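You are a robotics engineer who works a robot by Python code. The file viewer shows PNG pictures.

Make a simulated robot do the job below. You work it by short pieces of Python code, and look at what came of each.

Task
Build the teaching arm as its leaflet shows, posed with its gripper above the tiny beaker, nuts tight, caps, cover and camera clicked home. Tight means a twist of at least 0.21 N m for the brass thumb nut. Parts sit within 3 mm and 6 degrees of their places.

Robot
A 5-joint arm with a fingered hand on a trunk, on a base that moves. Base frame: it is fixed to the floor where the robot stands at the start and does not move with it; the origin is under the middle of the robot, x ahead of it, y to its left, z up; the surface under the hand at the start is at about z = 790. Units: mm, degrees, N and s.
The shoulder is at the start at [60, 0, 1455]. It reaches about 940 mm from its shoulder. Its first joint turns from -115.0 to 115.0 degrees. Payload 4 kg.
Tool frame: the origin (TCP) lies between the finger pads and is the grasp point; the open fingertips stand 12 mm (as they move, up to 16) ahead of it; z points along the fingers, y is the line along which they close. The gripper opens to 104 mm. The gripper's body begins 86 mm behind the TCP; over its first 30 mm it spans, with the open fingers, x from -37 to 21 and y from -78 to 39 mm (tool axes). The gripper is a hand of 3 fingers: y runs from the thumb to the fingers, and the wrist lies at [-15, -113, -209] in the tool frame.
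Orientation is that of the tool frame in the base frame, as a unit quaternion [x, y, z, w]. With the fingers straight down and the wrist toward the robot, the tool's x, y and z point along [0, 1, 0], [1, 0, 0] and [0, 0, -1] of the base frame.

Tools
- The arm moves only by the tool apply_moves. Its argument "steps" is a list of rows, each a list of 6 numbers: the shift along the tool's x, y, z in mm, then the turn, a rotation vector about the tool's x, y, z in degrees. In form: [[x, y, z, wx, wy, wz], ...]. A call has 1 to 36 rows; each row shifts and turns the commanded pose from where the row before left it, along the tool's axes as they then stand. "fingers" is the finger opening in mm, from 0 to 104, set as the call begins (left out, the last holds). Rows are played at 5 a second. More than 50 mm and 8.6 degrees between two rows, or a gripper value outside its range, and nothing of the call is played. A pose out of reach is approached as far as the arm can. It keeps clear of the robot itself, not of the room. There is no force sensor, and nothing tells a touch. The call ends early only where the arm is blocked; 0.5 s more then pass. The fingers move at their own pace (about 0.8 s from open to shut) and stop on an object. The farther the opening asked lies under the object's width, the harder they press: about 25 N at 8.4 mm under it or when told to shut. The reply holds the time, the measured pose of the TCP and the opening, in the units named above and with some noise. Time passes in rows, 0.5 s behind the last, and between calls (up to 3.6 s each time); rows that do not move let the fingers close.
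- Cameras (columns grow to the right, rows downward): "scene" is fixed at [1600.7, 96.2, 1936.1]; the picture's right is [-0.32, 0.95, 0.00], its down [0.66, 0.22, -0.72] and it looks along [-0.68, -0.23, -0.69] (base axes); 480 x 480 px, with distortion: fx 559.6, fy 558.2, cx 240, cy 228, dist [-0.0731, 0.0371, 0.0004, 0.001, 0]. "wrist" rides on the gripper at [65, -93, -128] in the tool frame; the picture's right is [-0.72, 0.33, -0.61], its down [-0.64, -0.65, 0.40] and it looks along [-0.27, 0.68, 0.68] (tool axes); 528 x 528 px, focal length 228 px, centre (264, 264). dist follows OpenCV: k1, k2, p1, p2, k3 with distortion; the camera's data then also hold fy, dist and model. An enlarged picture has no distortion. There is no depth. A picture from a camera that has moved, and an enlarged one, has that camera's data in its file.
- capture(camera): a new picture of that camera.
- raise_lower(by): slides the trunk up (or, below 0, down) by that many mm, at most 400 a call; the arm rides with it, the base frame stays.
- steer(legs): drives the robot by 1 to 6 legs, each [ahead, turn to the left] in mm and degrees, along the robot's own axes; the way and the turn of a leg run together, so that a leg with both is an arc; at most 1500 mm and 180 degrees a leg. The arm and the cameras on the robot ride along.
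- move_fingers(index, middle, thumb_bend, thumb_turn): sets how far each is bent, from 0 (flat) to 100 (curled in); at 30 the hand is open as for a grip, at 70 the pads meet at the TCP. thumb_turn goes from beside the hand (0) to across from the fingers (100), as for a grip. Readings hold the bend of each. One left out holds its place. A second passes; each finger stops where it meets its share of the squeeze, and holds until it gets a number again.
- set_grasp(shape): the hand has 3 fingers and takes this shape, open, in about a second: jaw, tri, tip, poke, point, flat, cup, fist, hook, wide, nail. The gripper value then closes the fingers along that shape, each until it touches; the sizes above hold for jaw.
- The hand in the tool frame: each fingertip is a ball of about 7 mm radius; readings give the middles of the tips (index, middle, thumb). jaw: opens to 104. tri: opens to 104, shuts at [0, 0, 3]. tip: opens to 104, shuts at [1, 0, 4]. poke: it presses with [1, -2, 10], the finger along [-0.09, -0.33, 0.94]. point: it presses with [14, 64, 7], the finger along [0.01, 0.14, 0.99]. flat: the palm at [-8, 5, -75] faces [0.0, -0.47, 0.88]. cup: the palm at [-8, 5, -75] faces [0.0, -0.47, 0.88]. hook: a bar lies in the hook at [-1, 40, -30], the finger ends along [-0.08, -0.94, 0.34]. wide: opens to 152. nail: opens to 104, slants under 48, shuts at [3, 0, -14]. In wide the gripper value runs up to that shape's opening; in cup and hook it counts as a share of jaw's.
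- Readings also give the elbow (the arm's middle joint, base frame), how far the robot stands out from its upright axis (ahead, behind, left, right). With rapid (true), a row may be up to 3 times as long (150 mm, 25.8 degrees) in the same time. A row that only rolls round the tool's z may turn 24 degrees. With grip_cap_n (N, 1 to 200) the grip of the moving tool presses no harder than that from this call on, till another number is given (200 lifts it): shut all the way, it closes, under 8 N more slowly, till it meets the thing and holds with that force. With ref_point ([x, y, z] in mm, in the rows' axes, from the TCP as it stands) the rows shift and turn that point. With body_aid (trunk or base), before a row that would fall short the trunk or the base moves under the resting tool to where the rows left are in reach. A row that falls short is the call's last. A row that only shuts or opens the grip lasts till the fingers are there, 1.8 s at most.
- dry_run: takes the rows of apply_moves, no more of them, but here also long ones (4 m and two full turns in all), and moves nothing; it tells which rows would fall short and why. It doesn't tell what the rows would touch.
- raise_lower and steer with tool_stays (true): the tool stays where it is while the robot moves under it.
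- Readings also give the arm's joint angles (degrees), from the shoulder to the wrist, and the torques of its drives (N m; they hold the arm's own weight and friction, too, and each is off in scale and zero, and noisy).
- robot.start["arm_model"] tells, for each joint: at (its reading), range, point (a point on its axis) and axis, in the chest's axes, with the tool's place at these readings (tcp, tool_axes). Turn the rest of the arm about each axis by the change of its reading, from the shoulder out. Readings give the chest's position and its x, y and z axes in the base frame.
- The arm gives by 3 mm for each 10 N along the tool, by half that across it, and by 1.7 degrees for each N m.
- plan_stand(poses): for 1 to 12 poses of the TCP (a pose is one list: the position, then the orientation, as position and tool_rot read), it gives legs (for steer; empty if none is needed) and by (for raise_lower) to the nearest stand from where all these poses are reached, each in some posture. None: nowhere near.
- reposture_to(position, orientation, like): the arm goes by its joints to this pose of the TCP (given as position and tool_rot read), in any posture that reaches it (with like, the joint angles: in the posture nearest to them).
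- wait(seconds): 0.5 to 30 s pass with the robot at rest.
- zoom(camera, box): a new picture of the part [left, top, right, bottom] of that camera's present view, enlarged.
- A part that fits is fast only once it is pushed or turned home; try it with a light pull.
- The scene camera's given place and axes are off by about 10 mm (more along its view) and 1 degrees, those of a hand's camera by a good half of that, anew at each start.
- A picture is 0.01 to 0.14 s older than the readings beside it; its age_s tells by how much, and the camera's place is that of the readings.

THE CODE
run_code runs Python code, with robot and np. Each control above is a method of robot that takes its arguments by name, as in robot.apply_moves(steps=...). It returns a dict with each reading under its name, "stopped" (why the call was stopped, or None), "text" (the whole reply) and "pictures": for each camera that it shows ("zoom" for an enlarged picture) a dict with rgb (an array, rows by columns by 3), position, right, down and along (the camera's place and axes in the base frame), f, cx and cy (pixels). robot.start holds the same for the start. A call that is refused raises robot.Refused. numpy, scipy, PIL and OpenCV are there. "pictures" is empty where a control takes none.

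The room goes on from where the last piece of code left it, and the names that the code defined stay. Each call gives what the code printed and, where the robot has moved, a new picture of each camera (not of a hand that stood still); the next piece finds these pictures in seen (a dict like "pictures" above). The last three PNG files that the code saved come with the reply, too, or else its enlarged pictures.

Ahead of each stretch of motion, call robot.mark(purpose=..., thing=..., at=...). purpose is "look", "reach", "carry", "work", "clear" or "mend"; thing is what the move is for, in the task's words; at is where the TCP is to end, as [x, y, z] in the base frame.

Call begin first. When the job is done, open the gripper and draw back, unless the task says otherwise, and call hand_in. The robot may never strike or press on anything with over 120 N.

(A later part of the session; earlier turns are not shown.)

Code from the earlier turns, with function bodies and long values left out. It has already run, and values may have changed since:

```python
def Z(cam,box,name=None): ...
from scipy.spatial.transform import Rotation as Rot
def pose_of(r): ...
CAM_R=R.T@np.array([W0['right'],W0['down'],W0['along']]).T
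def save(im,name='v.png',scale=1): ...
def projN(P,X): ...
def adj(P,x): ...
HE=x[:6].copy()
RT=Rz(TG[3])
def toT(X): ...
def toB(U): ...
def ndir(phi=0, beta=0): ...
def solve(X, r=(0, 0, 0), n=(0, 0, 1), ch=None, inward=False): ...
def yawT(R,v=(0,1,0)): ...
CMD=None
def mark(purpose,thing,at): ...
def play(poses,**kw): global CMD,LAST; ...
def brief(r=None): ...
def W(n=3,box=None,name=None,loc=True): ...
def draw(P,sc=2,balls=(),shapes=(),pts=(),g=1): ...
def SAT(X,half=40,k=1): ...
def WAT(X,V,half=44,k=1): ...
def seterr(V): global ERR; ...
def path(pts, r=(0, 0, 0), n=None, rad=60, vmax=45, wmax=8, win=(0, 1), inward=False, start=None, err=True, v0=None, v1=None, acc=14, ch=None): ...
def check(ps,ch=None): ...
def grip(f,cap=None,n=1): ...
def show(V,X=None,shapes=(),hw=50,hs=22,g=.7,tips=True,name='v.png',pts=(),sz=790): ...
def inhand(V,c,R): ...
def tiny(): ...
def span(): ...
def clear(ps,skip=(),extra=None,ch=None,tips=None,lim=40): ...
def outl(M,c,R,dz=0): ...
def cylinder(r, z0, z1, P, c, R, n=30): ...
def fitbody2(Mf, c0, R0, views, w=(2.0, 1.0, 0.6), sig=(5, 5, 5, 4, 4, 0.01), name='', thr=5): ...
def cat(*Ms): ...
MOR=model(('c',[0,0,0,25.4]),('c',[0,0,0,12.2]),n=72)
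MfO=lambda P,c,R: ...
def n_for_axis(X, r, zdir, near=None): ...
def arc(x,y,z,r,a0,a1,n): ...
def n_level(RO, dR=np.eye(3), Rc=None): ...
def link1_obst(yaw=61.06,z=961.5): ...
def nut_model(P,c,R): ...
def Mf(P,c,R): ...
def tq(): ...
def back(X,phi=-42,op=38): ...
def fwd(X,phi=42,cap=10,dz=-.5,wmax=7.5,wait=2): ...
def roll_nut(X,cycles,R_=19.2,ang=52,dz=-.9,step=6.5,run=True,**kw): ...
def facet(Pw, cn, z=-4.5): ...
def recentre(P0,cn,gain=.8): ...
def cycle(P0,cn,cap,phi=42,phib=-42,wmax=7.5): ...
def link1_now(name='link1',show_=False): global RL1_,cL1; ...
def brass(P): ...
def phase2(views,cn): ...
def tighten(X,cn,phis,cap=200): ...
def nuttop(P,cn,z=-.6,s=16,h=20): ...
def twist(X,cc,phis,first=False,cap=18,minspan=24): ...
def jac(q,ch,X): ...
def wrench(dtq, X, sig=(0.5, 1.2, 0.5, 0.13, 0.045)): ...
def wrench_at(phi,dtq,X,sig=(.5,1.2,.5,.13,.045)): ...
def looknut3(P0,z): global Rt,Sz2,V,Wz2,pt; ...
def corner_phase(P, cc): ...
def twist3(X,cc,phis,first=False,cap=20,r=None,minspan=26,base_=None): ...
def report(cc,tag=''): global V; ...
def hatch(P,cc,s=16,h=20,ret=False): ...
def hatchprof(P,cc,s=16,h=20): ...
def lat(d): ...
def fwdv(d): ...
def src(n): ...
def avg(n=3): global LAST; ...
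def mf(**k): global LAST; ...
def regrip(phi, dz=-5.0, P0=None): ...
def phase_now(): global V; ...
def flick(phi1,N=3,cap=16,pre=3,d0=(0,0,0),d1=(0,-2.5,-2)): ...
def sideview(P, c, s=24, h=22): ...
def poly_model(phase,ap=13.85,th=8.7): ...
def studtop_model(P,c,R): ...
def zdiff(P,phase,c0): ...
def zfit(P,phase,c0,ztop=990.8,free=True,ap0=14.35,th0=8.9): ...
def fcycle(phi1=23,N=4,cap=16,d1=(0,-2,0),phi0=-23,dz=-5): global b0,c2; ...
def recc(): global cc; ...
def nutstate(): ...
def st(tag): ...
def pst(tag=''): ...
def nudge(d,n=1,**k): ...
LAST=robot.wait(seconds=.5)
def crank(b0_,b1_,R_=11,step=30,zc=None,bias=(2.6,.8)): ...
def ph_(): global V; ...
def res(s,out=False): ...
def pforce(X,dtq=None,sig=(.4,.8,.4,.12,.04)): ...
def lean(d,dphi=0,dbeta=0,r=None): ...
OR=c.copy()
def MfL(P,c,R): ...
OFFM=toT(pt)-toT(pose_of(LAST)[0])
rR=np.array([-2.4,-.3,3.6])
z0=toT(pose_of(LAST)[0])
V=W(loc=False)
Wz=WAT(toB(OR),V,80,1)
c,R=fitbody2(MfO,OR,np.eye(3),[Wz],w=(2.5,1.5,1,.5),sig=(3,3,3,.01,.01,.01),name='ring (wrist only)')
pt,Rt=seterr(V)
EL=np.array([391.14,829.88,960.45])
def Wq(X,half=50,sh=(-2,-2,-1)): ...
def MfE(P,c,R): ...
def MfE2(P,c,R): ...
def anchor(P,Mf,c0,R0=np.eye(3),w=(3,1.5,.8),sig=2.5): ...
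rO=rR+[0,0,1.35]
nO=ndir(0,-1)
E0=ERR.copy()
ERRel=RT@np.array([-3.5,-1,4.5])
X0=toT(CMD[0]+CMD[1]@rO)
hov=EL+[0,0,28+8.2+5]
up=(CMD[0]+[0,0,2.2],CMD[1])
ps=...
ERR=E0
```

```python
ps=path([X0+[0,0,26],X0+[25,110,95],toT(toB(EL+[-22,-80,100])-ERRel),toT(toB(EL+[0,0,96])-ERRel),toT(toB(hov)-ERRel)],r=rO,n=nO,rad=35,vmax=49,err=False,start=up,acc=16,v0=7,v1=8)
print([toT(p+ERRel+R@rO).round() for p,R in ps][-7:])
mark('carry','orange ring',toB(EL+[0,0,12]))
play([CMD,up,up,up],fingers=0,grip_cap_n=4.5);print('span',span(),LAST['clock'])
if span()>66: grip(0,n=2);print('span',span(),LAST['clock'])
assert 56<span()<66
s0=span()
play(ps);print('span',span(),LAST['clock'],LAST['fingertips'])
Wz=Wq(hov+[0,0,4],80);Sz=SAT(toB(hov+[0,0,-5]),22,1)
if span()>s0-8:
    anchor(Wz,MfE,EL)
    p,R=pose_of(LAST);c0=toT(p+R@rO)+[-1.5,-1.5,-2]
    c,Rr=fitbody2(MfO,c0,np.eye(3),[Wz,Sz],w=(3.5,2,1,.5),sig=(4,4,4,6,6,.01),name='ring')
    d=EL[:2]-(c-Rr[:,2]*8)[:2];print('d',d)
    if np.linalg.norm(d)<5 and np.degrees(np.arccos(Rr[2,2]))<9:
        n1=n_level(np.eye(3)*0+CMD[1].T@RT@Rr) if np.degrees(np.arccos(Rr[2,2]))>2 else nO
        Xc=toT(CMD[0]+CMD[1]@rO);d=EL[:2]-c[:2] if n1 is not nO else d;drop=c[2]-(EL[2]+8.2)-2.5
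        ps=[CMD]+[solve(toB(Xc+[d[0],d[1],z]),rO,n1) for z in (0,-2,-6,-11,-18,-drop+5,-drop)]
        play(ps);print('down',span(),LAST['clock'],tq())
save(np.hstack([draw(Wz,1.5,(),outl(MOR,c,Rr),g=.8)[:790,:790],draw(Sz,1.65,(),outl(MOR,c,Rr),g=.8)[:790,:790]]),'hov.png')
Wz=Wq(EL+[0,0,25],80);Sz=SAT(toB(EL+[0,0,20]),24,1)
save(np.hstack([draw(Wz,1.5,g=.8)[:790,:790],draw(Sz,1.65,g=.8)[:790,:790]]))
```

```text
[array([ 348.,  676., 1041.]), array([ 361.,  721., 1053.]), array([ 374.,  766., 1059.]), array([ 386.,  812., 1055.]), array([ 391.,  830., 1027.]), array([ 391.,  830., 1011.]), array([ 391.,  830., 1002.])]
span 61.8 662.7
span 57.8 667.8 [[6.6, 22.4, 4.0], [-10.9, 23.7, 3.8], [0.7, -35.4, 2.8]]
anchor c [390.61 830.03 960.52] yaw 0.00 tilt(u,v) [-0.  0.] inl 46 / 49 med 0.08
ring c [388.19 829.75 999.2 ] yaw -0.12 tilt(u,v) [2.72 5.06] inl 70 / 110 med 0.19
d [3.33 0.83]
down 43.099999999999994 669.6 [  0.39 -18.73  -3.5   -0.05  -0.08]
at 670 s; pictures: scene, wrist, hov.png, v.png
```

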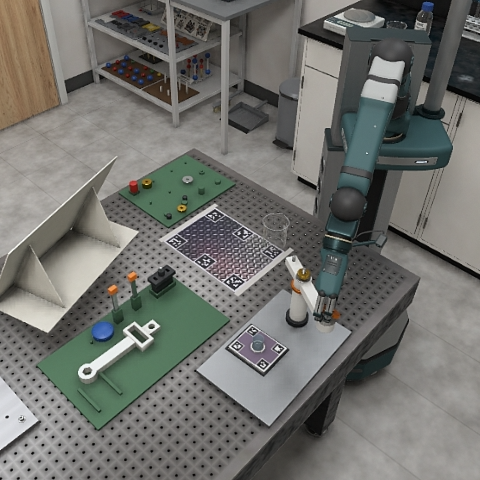

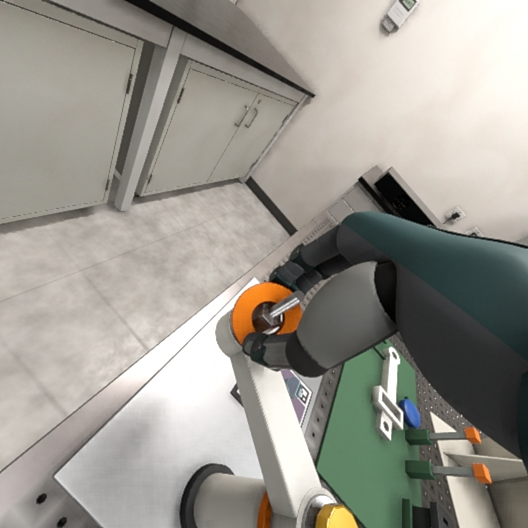

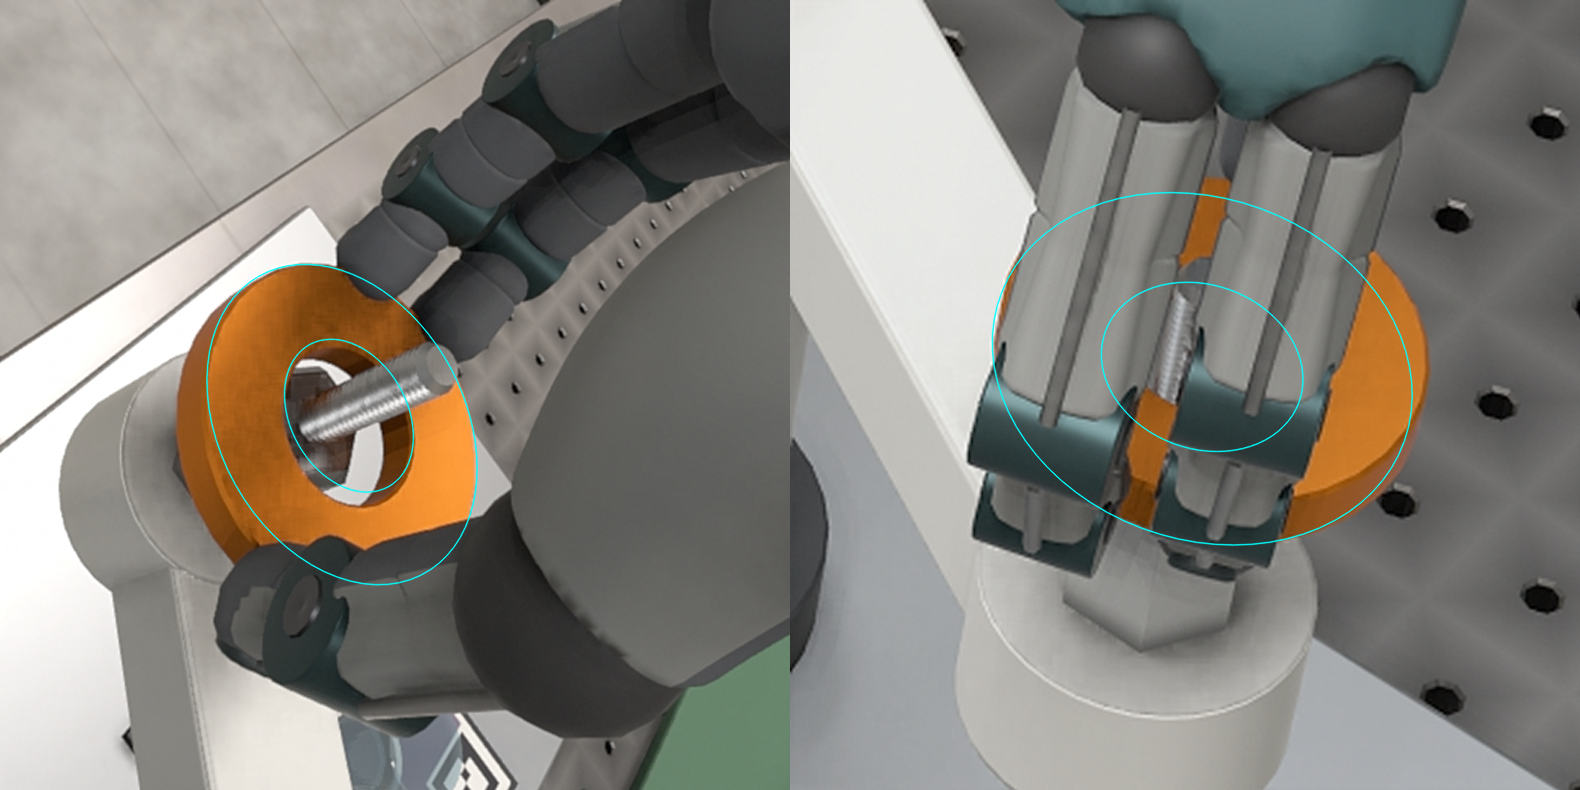

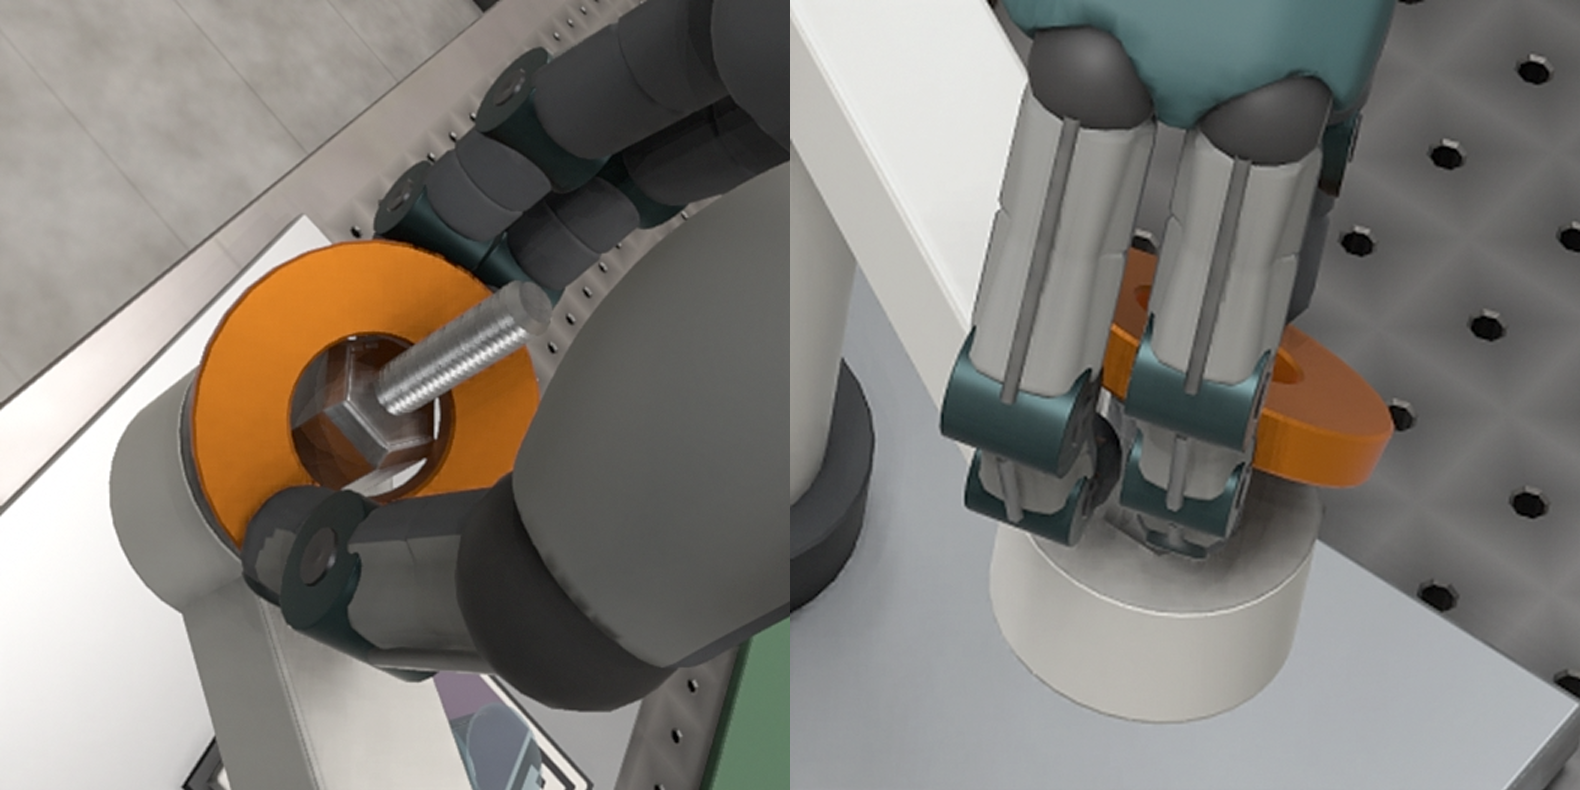

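```python
mark('mend','orange ring',toB(EL+[0,0,35]))
print(LAST['fingertips'])
play([CMD,CMD,CMD]+[(CMD[0]+[0,0,z],CMD[1]) for z in (2,8,16,22)],fingers=72);brief()
V=W();pt,Rt=seterr(V)
a,b=show(V,EL+[0,0,22],hw=80,hs=26)
```

```text
[[5.2, 16.7, 3.2], [-10.6, 17.0, 4.1], [0.9, -26.4, 1.3]]
t 672 T [ 393.1   833.24 1001.3 ] gap 69.7 q [20.3 39.6 88.9  8.8  5.6] yawT 16.6 tips [[6.5, 43.1, 3.5], [-11.9, 43.0, 3.4], [-0.2, -44.0, 2.9]] bend [43.0, 42.0, 44.0, 99.0]
   meas-cmd (T) [-3.73  0.3   5.1 ] rot [ 0.08 -0.24  0.04] tq [ -0.12 -27.15  -5.64  -0.6    0.02]
locate n 20 rms 0.51 shift(T) [-2.49 -3.42 -0.92] rot [ 0.04 -0.12  0.01]
true T [ 391.9   830.71 1002.16] ERR(T) [-4.93 -2.23  5.96] rot err(T) [ 0.34 -0.2   0.1 ]
at 672 s; pictures: scene, wrist, v.png
```

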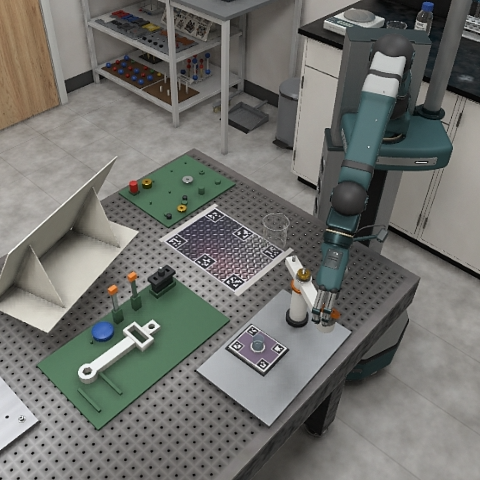

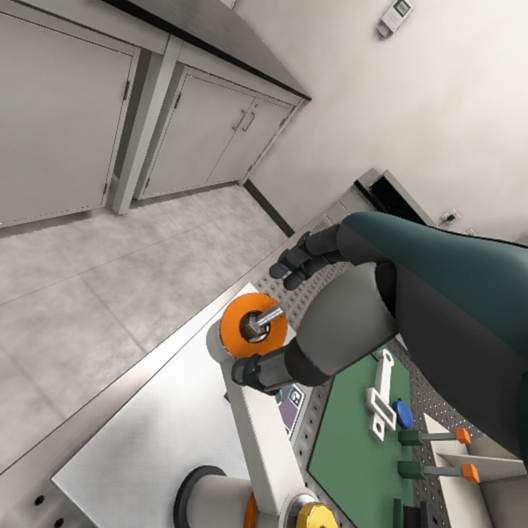

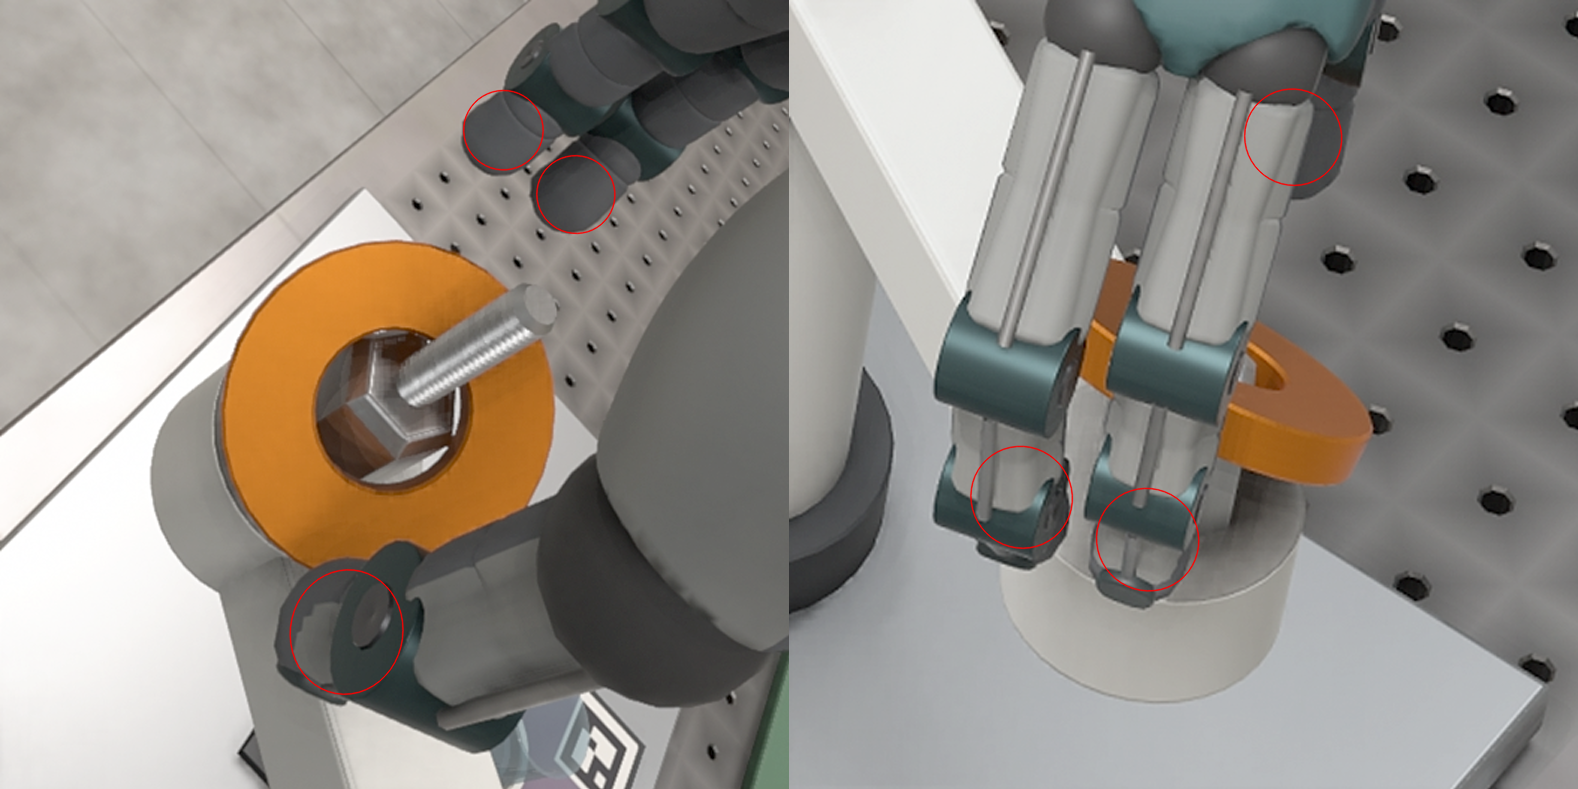

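```python
Wz=anchor(WAT(toB(EL+[0,0,28]),V,70,2),MfE2,EL);Sz=SAT(toB(EL+[0,0,22]),24,3)
best=None
def MfO2(P,c,R):
    o=R.T@(toT(P['position'])-c);a=np.degrees(np.arctan2(o[1],o[0]))
    return cat(arc(0,0,0,25.3,0,355,72),arc(0,0,0,12.3,0,355,48),arc(0,0,-8.1,25.4,a-70,a+70,30))
for tilt in (20,27,34):
  for az in (150,170,190):
    R0=Rot.from_rotvec(np.radians(tilt)*np.array([-np.sin(np.radians(az)),np.cos(np.radians(az)),0])).as_matrix()
    c,R=fitbody2(MfO2,EL+[-5,1,29],R0,[Wz,Sz],w=(4,3,2,1,.5),sig=(4,4,4,8,8,.01),name=f'{tilt} {az}')
save(np.hstack([draw(Wz,1.5,(),outl(MOR,c,R),g=.8)[:790,:790],draw(Sz,1.65,(),outl(MOR,c,R)+outl(MOR,c,R,-8.2)[:1],g=.8)[:790,:790]]))
```

```text
anchor c [391.44 829.75 960.51] yaw -0.00 tilt(u,v) [-0.  0.] inl 59 / 68 med 0.07
20 150 c [385.71 830.79 986.69] yaw 2.27 tilt(u,v) [-26.44  11.03] inl 76 / 104 med 0.12
20 170 c [386.09 830.43 984.92] yaw 0.84 tilt(u,v) [-23.75   3.82] inl 73 / 103 med 0.16
20 190 c [384.51 830.4  987.32] yaw -1.95 tilt(u,v) [-23.5   -6.34] inl 82 / 116 med 0.17
27 150 c [385.03 831.31 987.95] yaw 5.25 tilt(u,v) [-29.66  16.31] inl 90 / 120 med 0.12
27 170 c [384.73 830.01 987.72] yaw -2.84 tilt(u,v) [-34.8  -0.8] inl 147 / 194 med 0.13
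27 190 c [384.73 830.03 987.75] yaw 1.48 tilt(u,v) [-34.92  -0.94] inl 153 / 208 med 0.14
34 150 c [384.65 831.45 988.42] yaw 5.41 tilt(u,v) [-26.73  16.98] inl 90 / 138 med 0.16
34 170 c [384.73 830.01 987.77] yaw -3.74 tilt(u,v) [-34.89  -0.94] inl 151 / 203 med 0.13
34 190 c [384.73 830.   987.76] yaw 2.02 tilt(u,v) [-34.93  -0.99] inl 155 / 206 med 0.12
at 672 s; pictures: v.png
```

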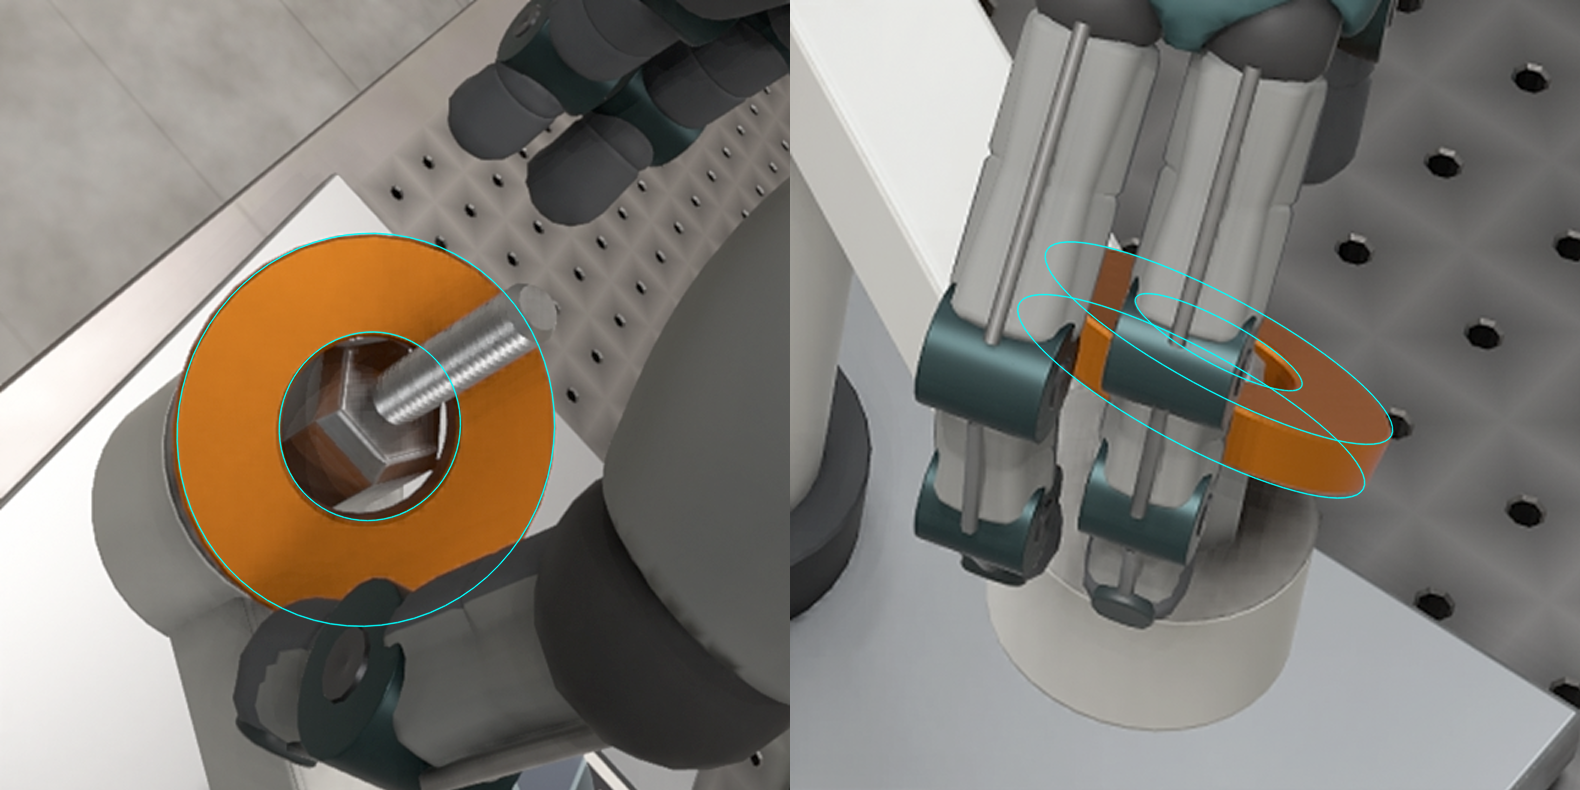

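```python
cR,RR=c.copy(),R.copy();mid=cR-3.6*RR[:,2]
x,e=n_for_axis(mid,rR,-RR[:,2]*.93+np.array([0,0,-.07]),near=[0,-30]);print(x,e)
ps=path([mid+RR[:,2]*9,mid],r=rR,n=ndir(*x),win=(0,.85),vmax=12,wmax=6,rad=5)
tp=[[6,42,3.6],[-11,42,3.6],[0,-43,3]]
clear(ps,lim=14,tips=tp);check(ps)
print([toT(ps[-1][0]+ERR+ps[-1][1]@np.array(t))-EL for t in tp],yawT(ps[-1][1]))
tiny()
```

```text
[-21.35 -28.54] 4.816147480823929e-12
clear {'L1_75': (3, 8, 12), 'L1_90': (-3, 8, 12), 'L1_105': (0, 8, 12), 'L1_120': (10, 8, 12), 'L1el': (11, 8, 12)}
rows 8 q range [ 18.62  38.15  87.94 -36.1  -20.1 ] [ 20.42  40.98 106.91   8.95   5.48] ok
[array([19.85, 31.39, 41.98]), array([27.98, 17.49, 47.42]), array([-34.05, -22.43,   3.78])] 40.91886162782344
at 672 s; pictures: none.png
```

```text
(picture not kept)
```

```python
tp=[[6,39,3.6],[-11,39,3.6],[0,-40,3]]
ps=path([mid+RR[:,2]*9,mid+RR[:,2]*.3],r=rR,n=ndir(-3,-33),win=(0,.85),vmax=12,wmax=6,rad=5)
clear(ps,lim=14,tips=tp);check(ps)
print([(RR.T@(toT(ps[-1][0]+ERR+ps[-1][1]@np.array(t))-cR)).round(1) for t in tp],[(toT(ps[-1][0]+ERR+ps[-1][1]@np.array(t))-EL).round(1) for t in tp],yawT(ps[-1][1]))
mark('mend','orange ring',ps[-1][0]+ERR)
play(ps,fingers=64);brief()
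def Wanch(Mf,c0,X,half=70,sh=(-2.4,-2.5,-1),R0=np.eye(3)):
    global V,pt,Rt
    P=anchor(Wq(X,half,sh),Mf,c0,R0);V=P;pt,Rt=seterr(P);return P
Wz=Wanch(MfE2,EL,EL+[0,0,25]);Sz=SAT(toB(EL+[0,0,22]),26,1)
c,R=fitbody2(MfO2,cR,RR,[Wz,Sz],w=(2,1,.5),sig=(3,3,3,5,5,.01),name='ring')
B=[(pt+Rt@np.array(t),7) for t in LAST['fingertips']];print([(R.T@(toT(b[0])-c)).round(1) for b in B])
save(np.hstack([draw(Wz,1.5,B,outl(MOR,c,R),g=.8)[:790,:790],draw(Sz,1.65,B,outl(MOR,c,R),g=.8)[:790,:790]]))
```

```text
clear {'L1_90': (5, 7, 12), 'L1_105': (3, 7, 12), 'L1_120': (8, 7, 12), 'L1el': (8, 7, 12), 'L1stud': (11, 7, 15)}
rows 7 q range [ 19.61  38.2   87.94 -38.83  -2.67] [ 20.42  41.46 107.7    8.95   5.48] ok
[array([34.7, 20.3, -3.3]), array([39.9,  4.4, -6.5]), array([-38.3, -10.5,  -0.7])] [array([22.4, 21.5, 45.7]), array([29. ,  5.8, 46.5]), array([-36. , -11.4,   3.5])] 24.258879349435027
t 674 T [386.06 834.66 988.8 ] gap 63.2 q [ 19.5  40.4 108.3 -39.   -2.7] yawT 24.4 tips [[6.2, 38.6, 3.8], [-11.1, 38.8, 4.2], [-0.2, -40.3, 3.2]] bend [45.0, 45.0, 46.0, 99.0]
   meas-cmd (T) [-3.06  0.69  6.54] rot [ 0.04 -0.27  0.09] tq [ -0.16 -25.6   -4.3   -0.97   0.03]
anchor c [391.01 830.26 959.84] yaw 0.00 tilt(u,v) [0. 0.] inl 43 / 67 med 0.14
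true T [383.2  831.26 988.09] ERR(T) [-5.91 -2.72  5.83] rot err(T) [ 0.28 -0.31  0.13]
ring c [384.33 829.79 987.17] yaw 1.60 tilt(u,v) [-34.92  -1.42] inl 149 / 195 med 0.14
[array([33.9, 20.3, -2.6]), array([39.5,  4.3, -6.1]), array([-38.7, -11.1,  -0.3])]
at 674 s; pictures: scene, wrist, v.png
```

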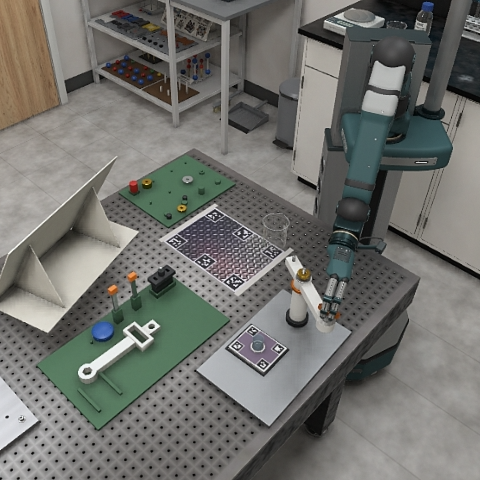

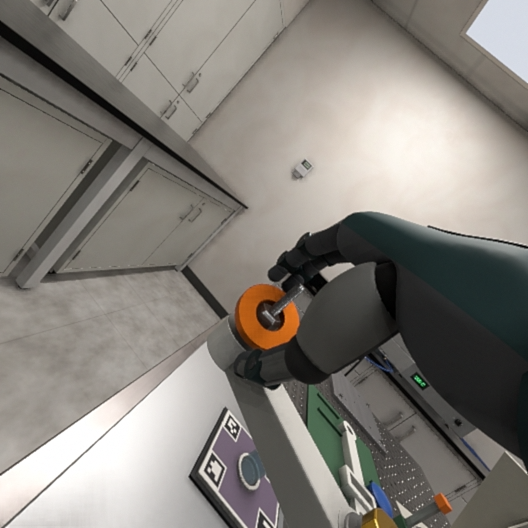

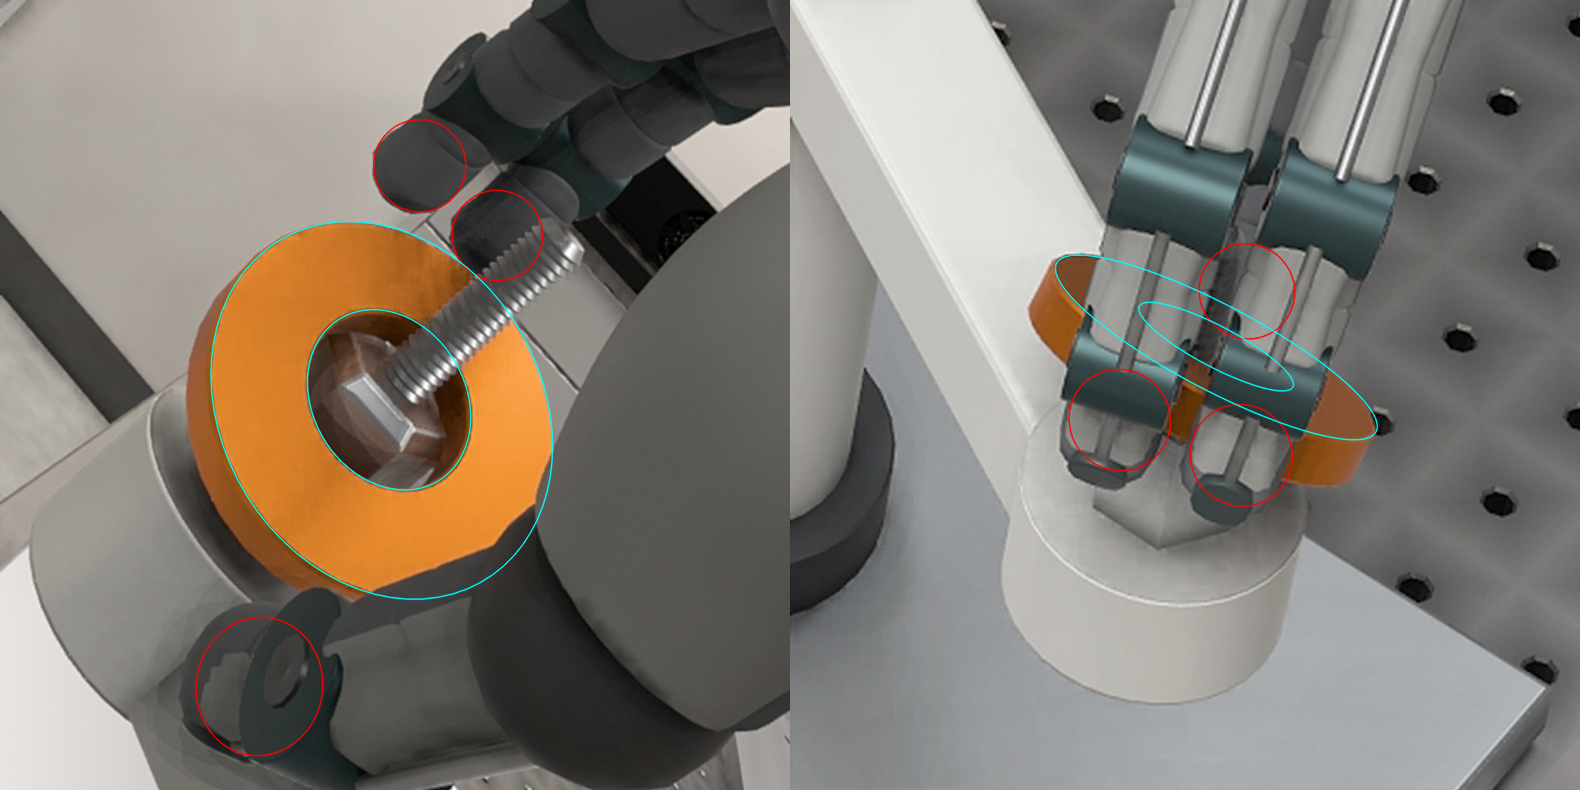

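```python
lean(-1.2*R[:,2]+[.5,0,0],0,-2.5,r=rR)
grip(0,6,n=4);brief()
def lookring(c0,R0,name='ring'):
    global Wz,Sz
    Wz=Wanch(MfE2,EL,EL+[0,0,25]);Sz=SAT(toB(EL+[0,0,22]),26,1)
    if c0 is None: c0=toT(pt+Rt@rIn);R0=RT.T@Rt@RIn
    c,R=fitbody2(MfO2,c0,R0,[Wz,Sz],w=(3,2,1,.5),sig=(3,3,3,5,5,.01),name=name)
    B=[(pt+Rt@np.array(t),7) for t in LAST['fingertips']];print([(R.T@(toT(b[0])-c)).round(1) for b in B])
    save(np.hstack([draw(Wz,1.5,B,outl(MOR,c,R),g=.8)[:790,:790],draw(Sz,1.65,B,outl(MOR,c,R),g=.8)[:790,:790]]));return c,R
c,R=lookring(c,R);rIn,RIn=inhand(Wz,c,R);print(rIn,RIn[:,2])
```

```text
t 677 T [385.43 833.85 989.1 ] gap 40.8 q [ 19.6  41.1 109.  -42.8  -2.4] yawT 24.2 tips [[5.9, 28.4, 6.3], [-11.1, 31.2, 4.4], [0.0, -33.0, 3.4]] bend [53.0, 51.0, 53.0, 100.0]
   meas-cmd (T) [-4.8  -0.11  7.86] rot [ 0.24 -0.17  0.13] tq [  0.43 -22.27  -2.78  -0.14  -0.09]
anchor c [391.27 830.12 961.37] yaw 0.00 tilt(u,v) [0. 0.] inl 35 / 64 med 0.24
true T [385.13 830.86 987.89] ERR(T) [-5.1  -3.09  6.66] rot err(T) [ 0.29 -0.22  0.11]
ring c [383.84 829.82 987.11] yaw 2.18 tilt(u,v) [-34.14  -0.78] inl 148 / 184 med 0.11
[array([26.6, 16.3, -4.6]), array([34.5,  0.9, -5.8]), array([-30. ,  -8.4,  -4.3])]
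[-0.43 -1.76 -0.28] [ 0.18  0.02 -0.98]
at 677 s; pictures: scene, wrist, v.png
```

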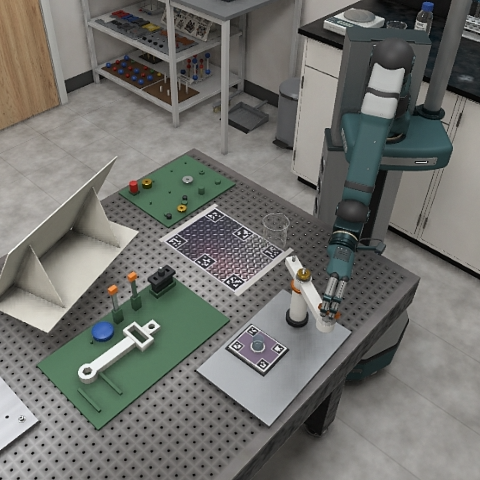

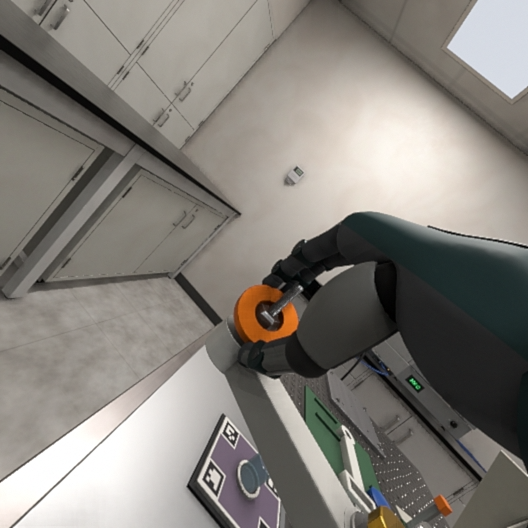

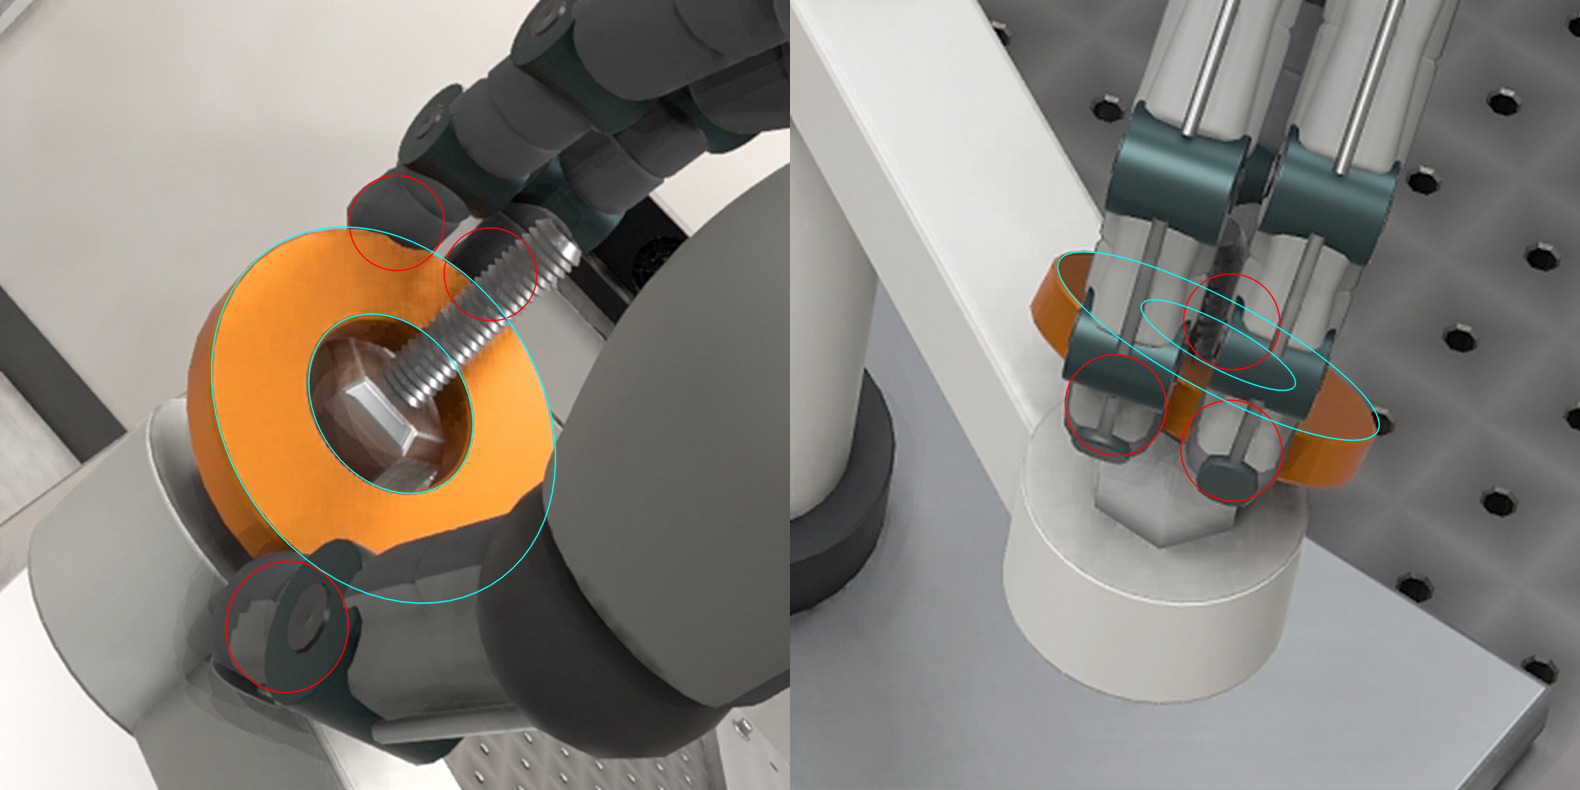

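```python
rM=rIn-4.1*RIn[:,2];s0=span()
ERR=RT@np.array([-4.6,-2.3,5.6])
mark('carry','orange ring',toB(EL+[0,0,38]))
ps=path([EL+[0,0,28+2.5+4.1]],r=rM,n=-RIn[:,2],wmax=6.5,vmax=30);check(ps)
play(ps);brief()
c,R=lookring(None,None);rIn,RIn=inhand(Wz,c,R);print(rIn,RIn[:,2],'off',c-8.2*R[:,2]-EL)
```

```text
rows 9 q range [ 19.74  39.34  85.96 -42.87  -2.56] [ 20.98  42.52 107.8   12.81  16.77] ok
t 679 T [393.36 834.66 999.5 ] gap 38.7 q [20.7 40.4 87.2 12.4 16.8] yawT 7.2 tips [[7.0, 20.2, 5.2], [-11.2, 28.0, 4.0], [-1.2, -34.8, 3.4]] bend [59.0, 54.0, 51.0, 100.0]
   meas-cmd (T) [-4.07  1.79  6.1 ] rot [ 0.12 -0.43  0.11] tq [ -0.03 -28.19  -5.84  -0.62  -0.06]
anchor c [387.1  831.7  965.66] yaw -0.00 tilt(u,v) [0. 0.] inl 38 / 69 med 0.19
true T [396.32 829.71 993.26] ERR(T) [-1.11 -3.16 -0.13] rot err(T) [ 0.28 -0.43  0.15]
ring c [394.98 829.03 989.94] yaw -10.36 tilt(u,v) [-1.13  3.23] inl 72 / 116 med 0.18
[array([18.2, 14.5,  0.4]), array([31.1, -0.2, -2.7]), array([-31.7, -10.1,  -1. ])]
[-1.11 -1.52  3.12] [ 0.24  0.02 -0.97] off [ 4.   -1.32 21.31]
at 679 s; pictures: scene, wrist, v.png
```

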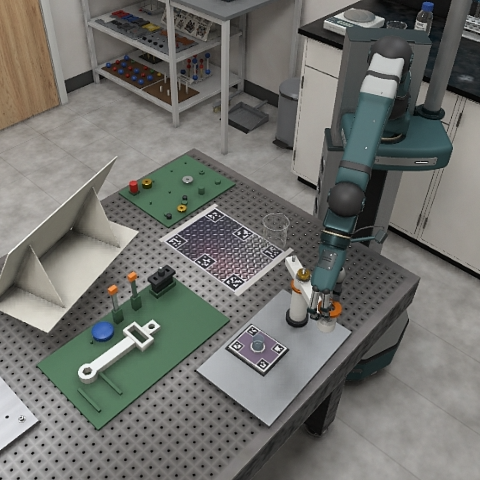

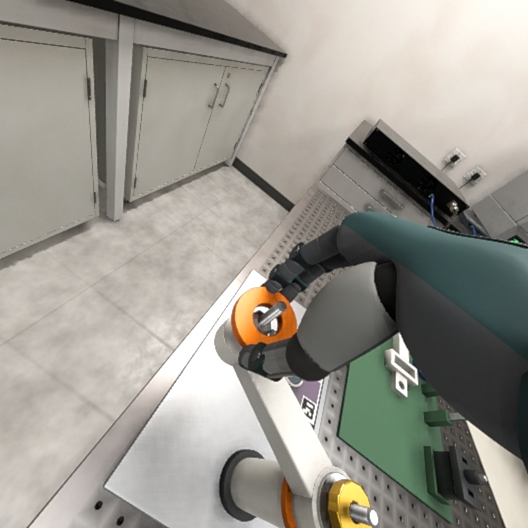

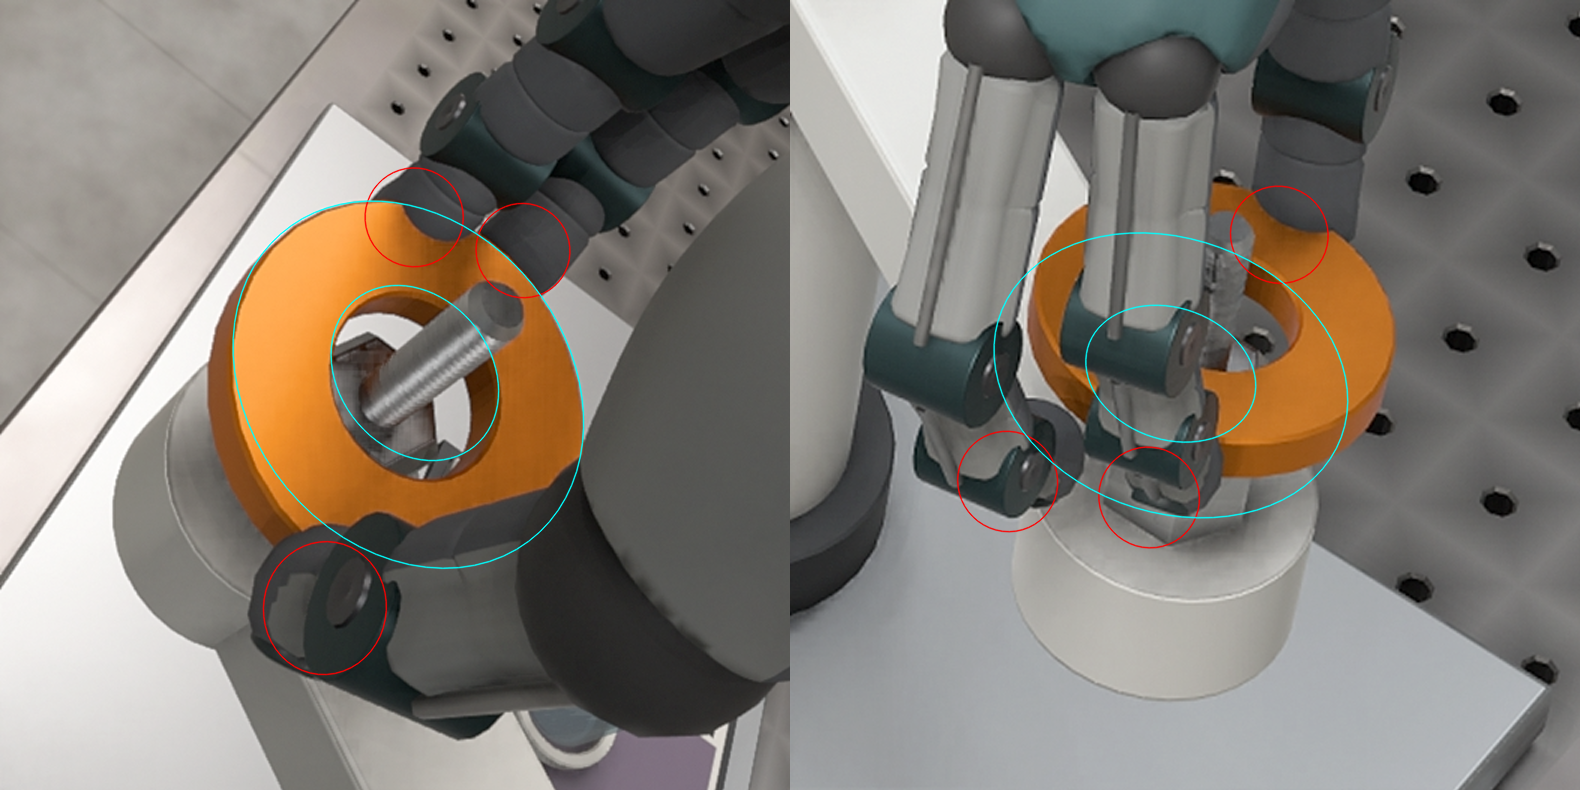

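```python
def fitq(Mf,c0,R0,views,w,sig,thr=3):
    import io,contextlib,re
    f=io.StringIO()
    with contextlib.redirect_stdout(f): c,R=fitbody2(Mf,c0,R0,views,w=w,sig=sig,thr=thr)
    m=re.search(r'inl (\d+) / (\d+)',f.getvalue());return c,R,int(m[1]),int(m[2])
def multifit(Mf,c0,R0,views,offs,w=(2,1,.5),sig=(3,3,3,5,5,.01),name='',pen=0.3):
    Rs=[fitq(Mf,c0+np.array(o,float),R0,views,w,sig) for o in offs]
    c,R,n,m=max(Rs,key=lambda r:r[2]-pen*np.sum((r[0]-c0)**2))
    print(name,'c',c,'yaw %.2f'%np.degrees(np.arctan2(R[1,0],R[0,0])),'tilt',np.degrees(R[:2,2]),'inl',n,'/',m,'all',[r[2] for r in Rs]);return c,R
def offs_view(P,s=2.0):
    a,b=RT.T@P['right'],RT.T@P['down'];return [s*(i*a+j*b) for i in(-1,0,1) for j in(-1,0,1)]
def anchor(P,Mf,c0,R0=np.eye(3),w=(1.5,.8,.5),sig=1.5,s=1.8):
    c,_=multifit(Mf,c0,R0,[P],offs_view(P,s),w=w,sig=(sig,sig,sig*.5,.01,.01,.01),name='anchor',pen=1);P['position']=P['position']+RT@(c0-c);return P
Wz['position']=Wz['position']-RT@(EL-[387.1,831.7,965.66])
anchor(Wz,MfE2,EL);pt,Rt=seterr(Wz)
offs=[[i,j,k] for i in(-3,0,3) for j in(-2,2) for k in (-2,1)]
c,R=multifit(MfO2,EL+[-2,0,37],np.eye(3),[Wz,Sz],offs,name='ring')
B=[(pt+Rt@np.array(t),7) for t in LAST['fingertips']];print([(R.T@(toT(b[0])-c)).round(1) for b in B],'off',c-8.2*R[:,2]-EL)
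save(np.hstack([draw(Wz,1.5,B,outl(MOR,c,R),g=.8)[:790,:790],draw(Sz,1.65,B,outl(MOR,c,R),g=.8)[:790,:790]]))
```

```text
anchor c [390.05 830.73 959.18] yaw 0.00 tilt [-0.  0.] inl 67 / 69 all [26, 67, 67, 34, 58, 65, 35, 14, 19]
true T [393.37 830.68 999.74] ERR(T) [-4.07 -2.19  6.34] rot err(T) [ 0.28 -0.43  0.15]
ring c [388.48 829.86 999.21] yaw -0.06 tilt [-4.72 -1.55] inl 153 / 201 all [73, 138, 62, 55, 87, 153, 51, 149, 79, 80, 58, 66]
[array([23.7, 11.1, -4.9]), array([33.6, -6. , -7.2]), array([-29.7,  -4.2,  -1.6])] off [-1.98  0.2  30.59]
at 679 s; pictures: v.png
```

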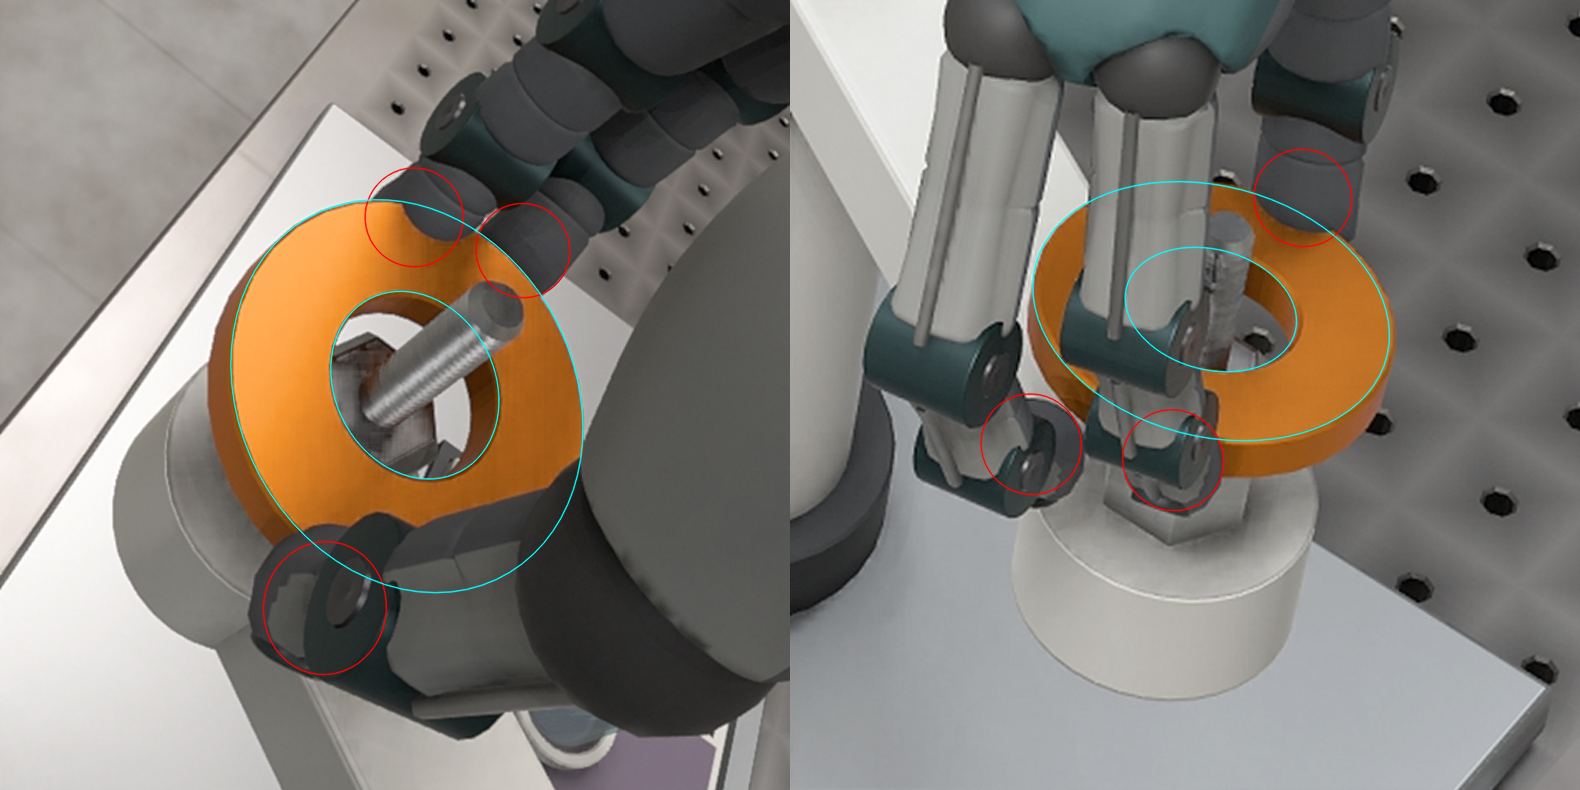

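```python
rIn,RIn=inhand(Wz,c,R);rB=rIn-8.2*RIn[:,2];n1=n_level(RIn,Rt@CMD[1].T)
def at(z,d=(0.3,0)): return solve(toB(EL+[d[0],d[1],z])-ERR,rB,n1)
play([CMD,at(30.5),at(30),at(28),at(25),at(22)]);brief()
def lookring():
    global Wz,Sz
    Wz=Wanch(MfE2,EL,EL+[0,0,25]);Sz=SAT(toB(EL+[0,0,22]),26,1)
    c0=toT(pt+Rt@rIn);R0=RT.T@Rt@RIn
    c,R=multifit(MfO2,c0,R0,[Wz,Sz],[[0,0,0],[-2,0,0],[-2,0,2],[2,0,0],[0,0,3]],w=(3,2,1,.5),name='ring')
    B=[(pt+Rt@np.array(t),7) for t in LAST['fingertips']];print([(R.T@(toT(b[0])-c)).round(1) for b in B],'off',c-8.2*R[:,2]-EL)
    save(np.hstack([draw(Wz,1.5,B,outl(MOR,c,R),g=.8)[:790,:790],draw(Sz,1.65,B,outl(MOR,c,R),g=.8)[:790,:790]]));return c,R
c,R=lookring()
```

```text
t 680 T [396.88 834.33 990.6 ] gap 36.0 q [20.9 43.5 81.3 20.3 17.5] yawT 6.6 tips [[6.5, 19.2, 5.1], [-11.9, 26.5, 4.2], [0.1, -33.3, 4.0]] bend [60.0, 55.0, 52.0, 100.0]
   meas-cmd (T) [-3.6   1.43  6.23] rot [ 0.19 -0.04 -0.11] tq [ -0.29 -28.66  -6.25  -0.49  -0.03]
anchor c [390.42 831.23 960.71] yaw 0.00 tilt [-0.  0.] inl 72 / 76 all [72, 72, 45, 72, 72, 30, 31, 19, 17]
true T [396.79 830.66 990.98] ERR(T) [-3.69 -2.24  6.62] rot err(T) [ 0.44 -0.38 -0.17]
ring c [390.91 829.74 989.9 ] yaw -0.42 tilt [ 3.78 -7.62] inl 133 / 186 all [112, 133, 130, 87, 89]
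[array([24. , 10.1, -3.6]), array([33.5, -7.3, -3.3]), array([-27.3,  -2.7,  -2.6])] off [-0.77  0.95 21.34]
at 680 s; pictures: scene, wrist, v.png
```

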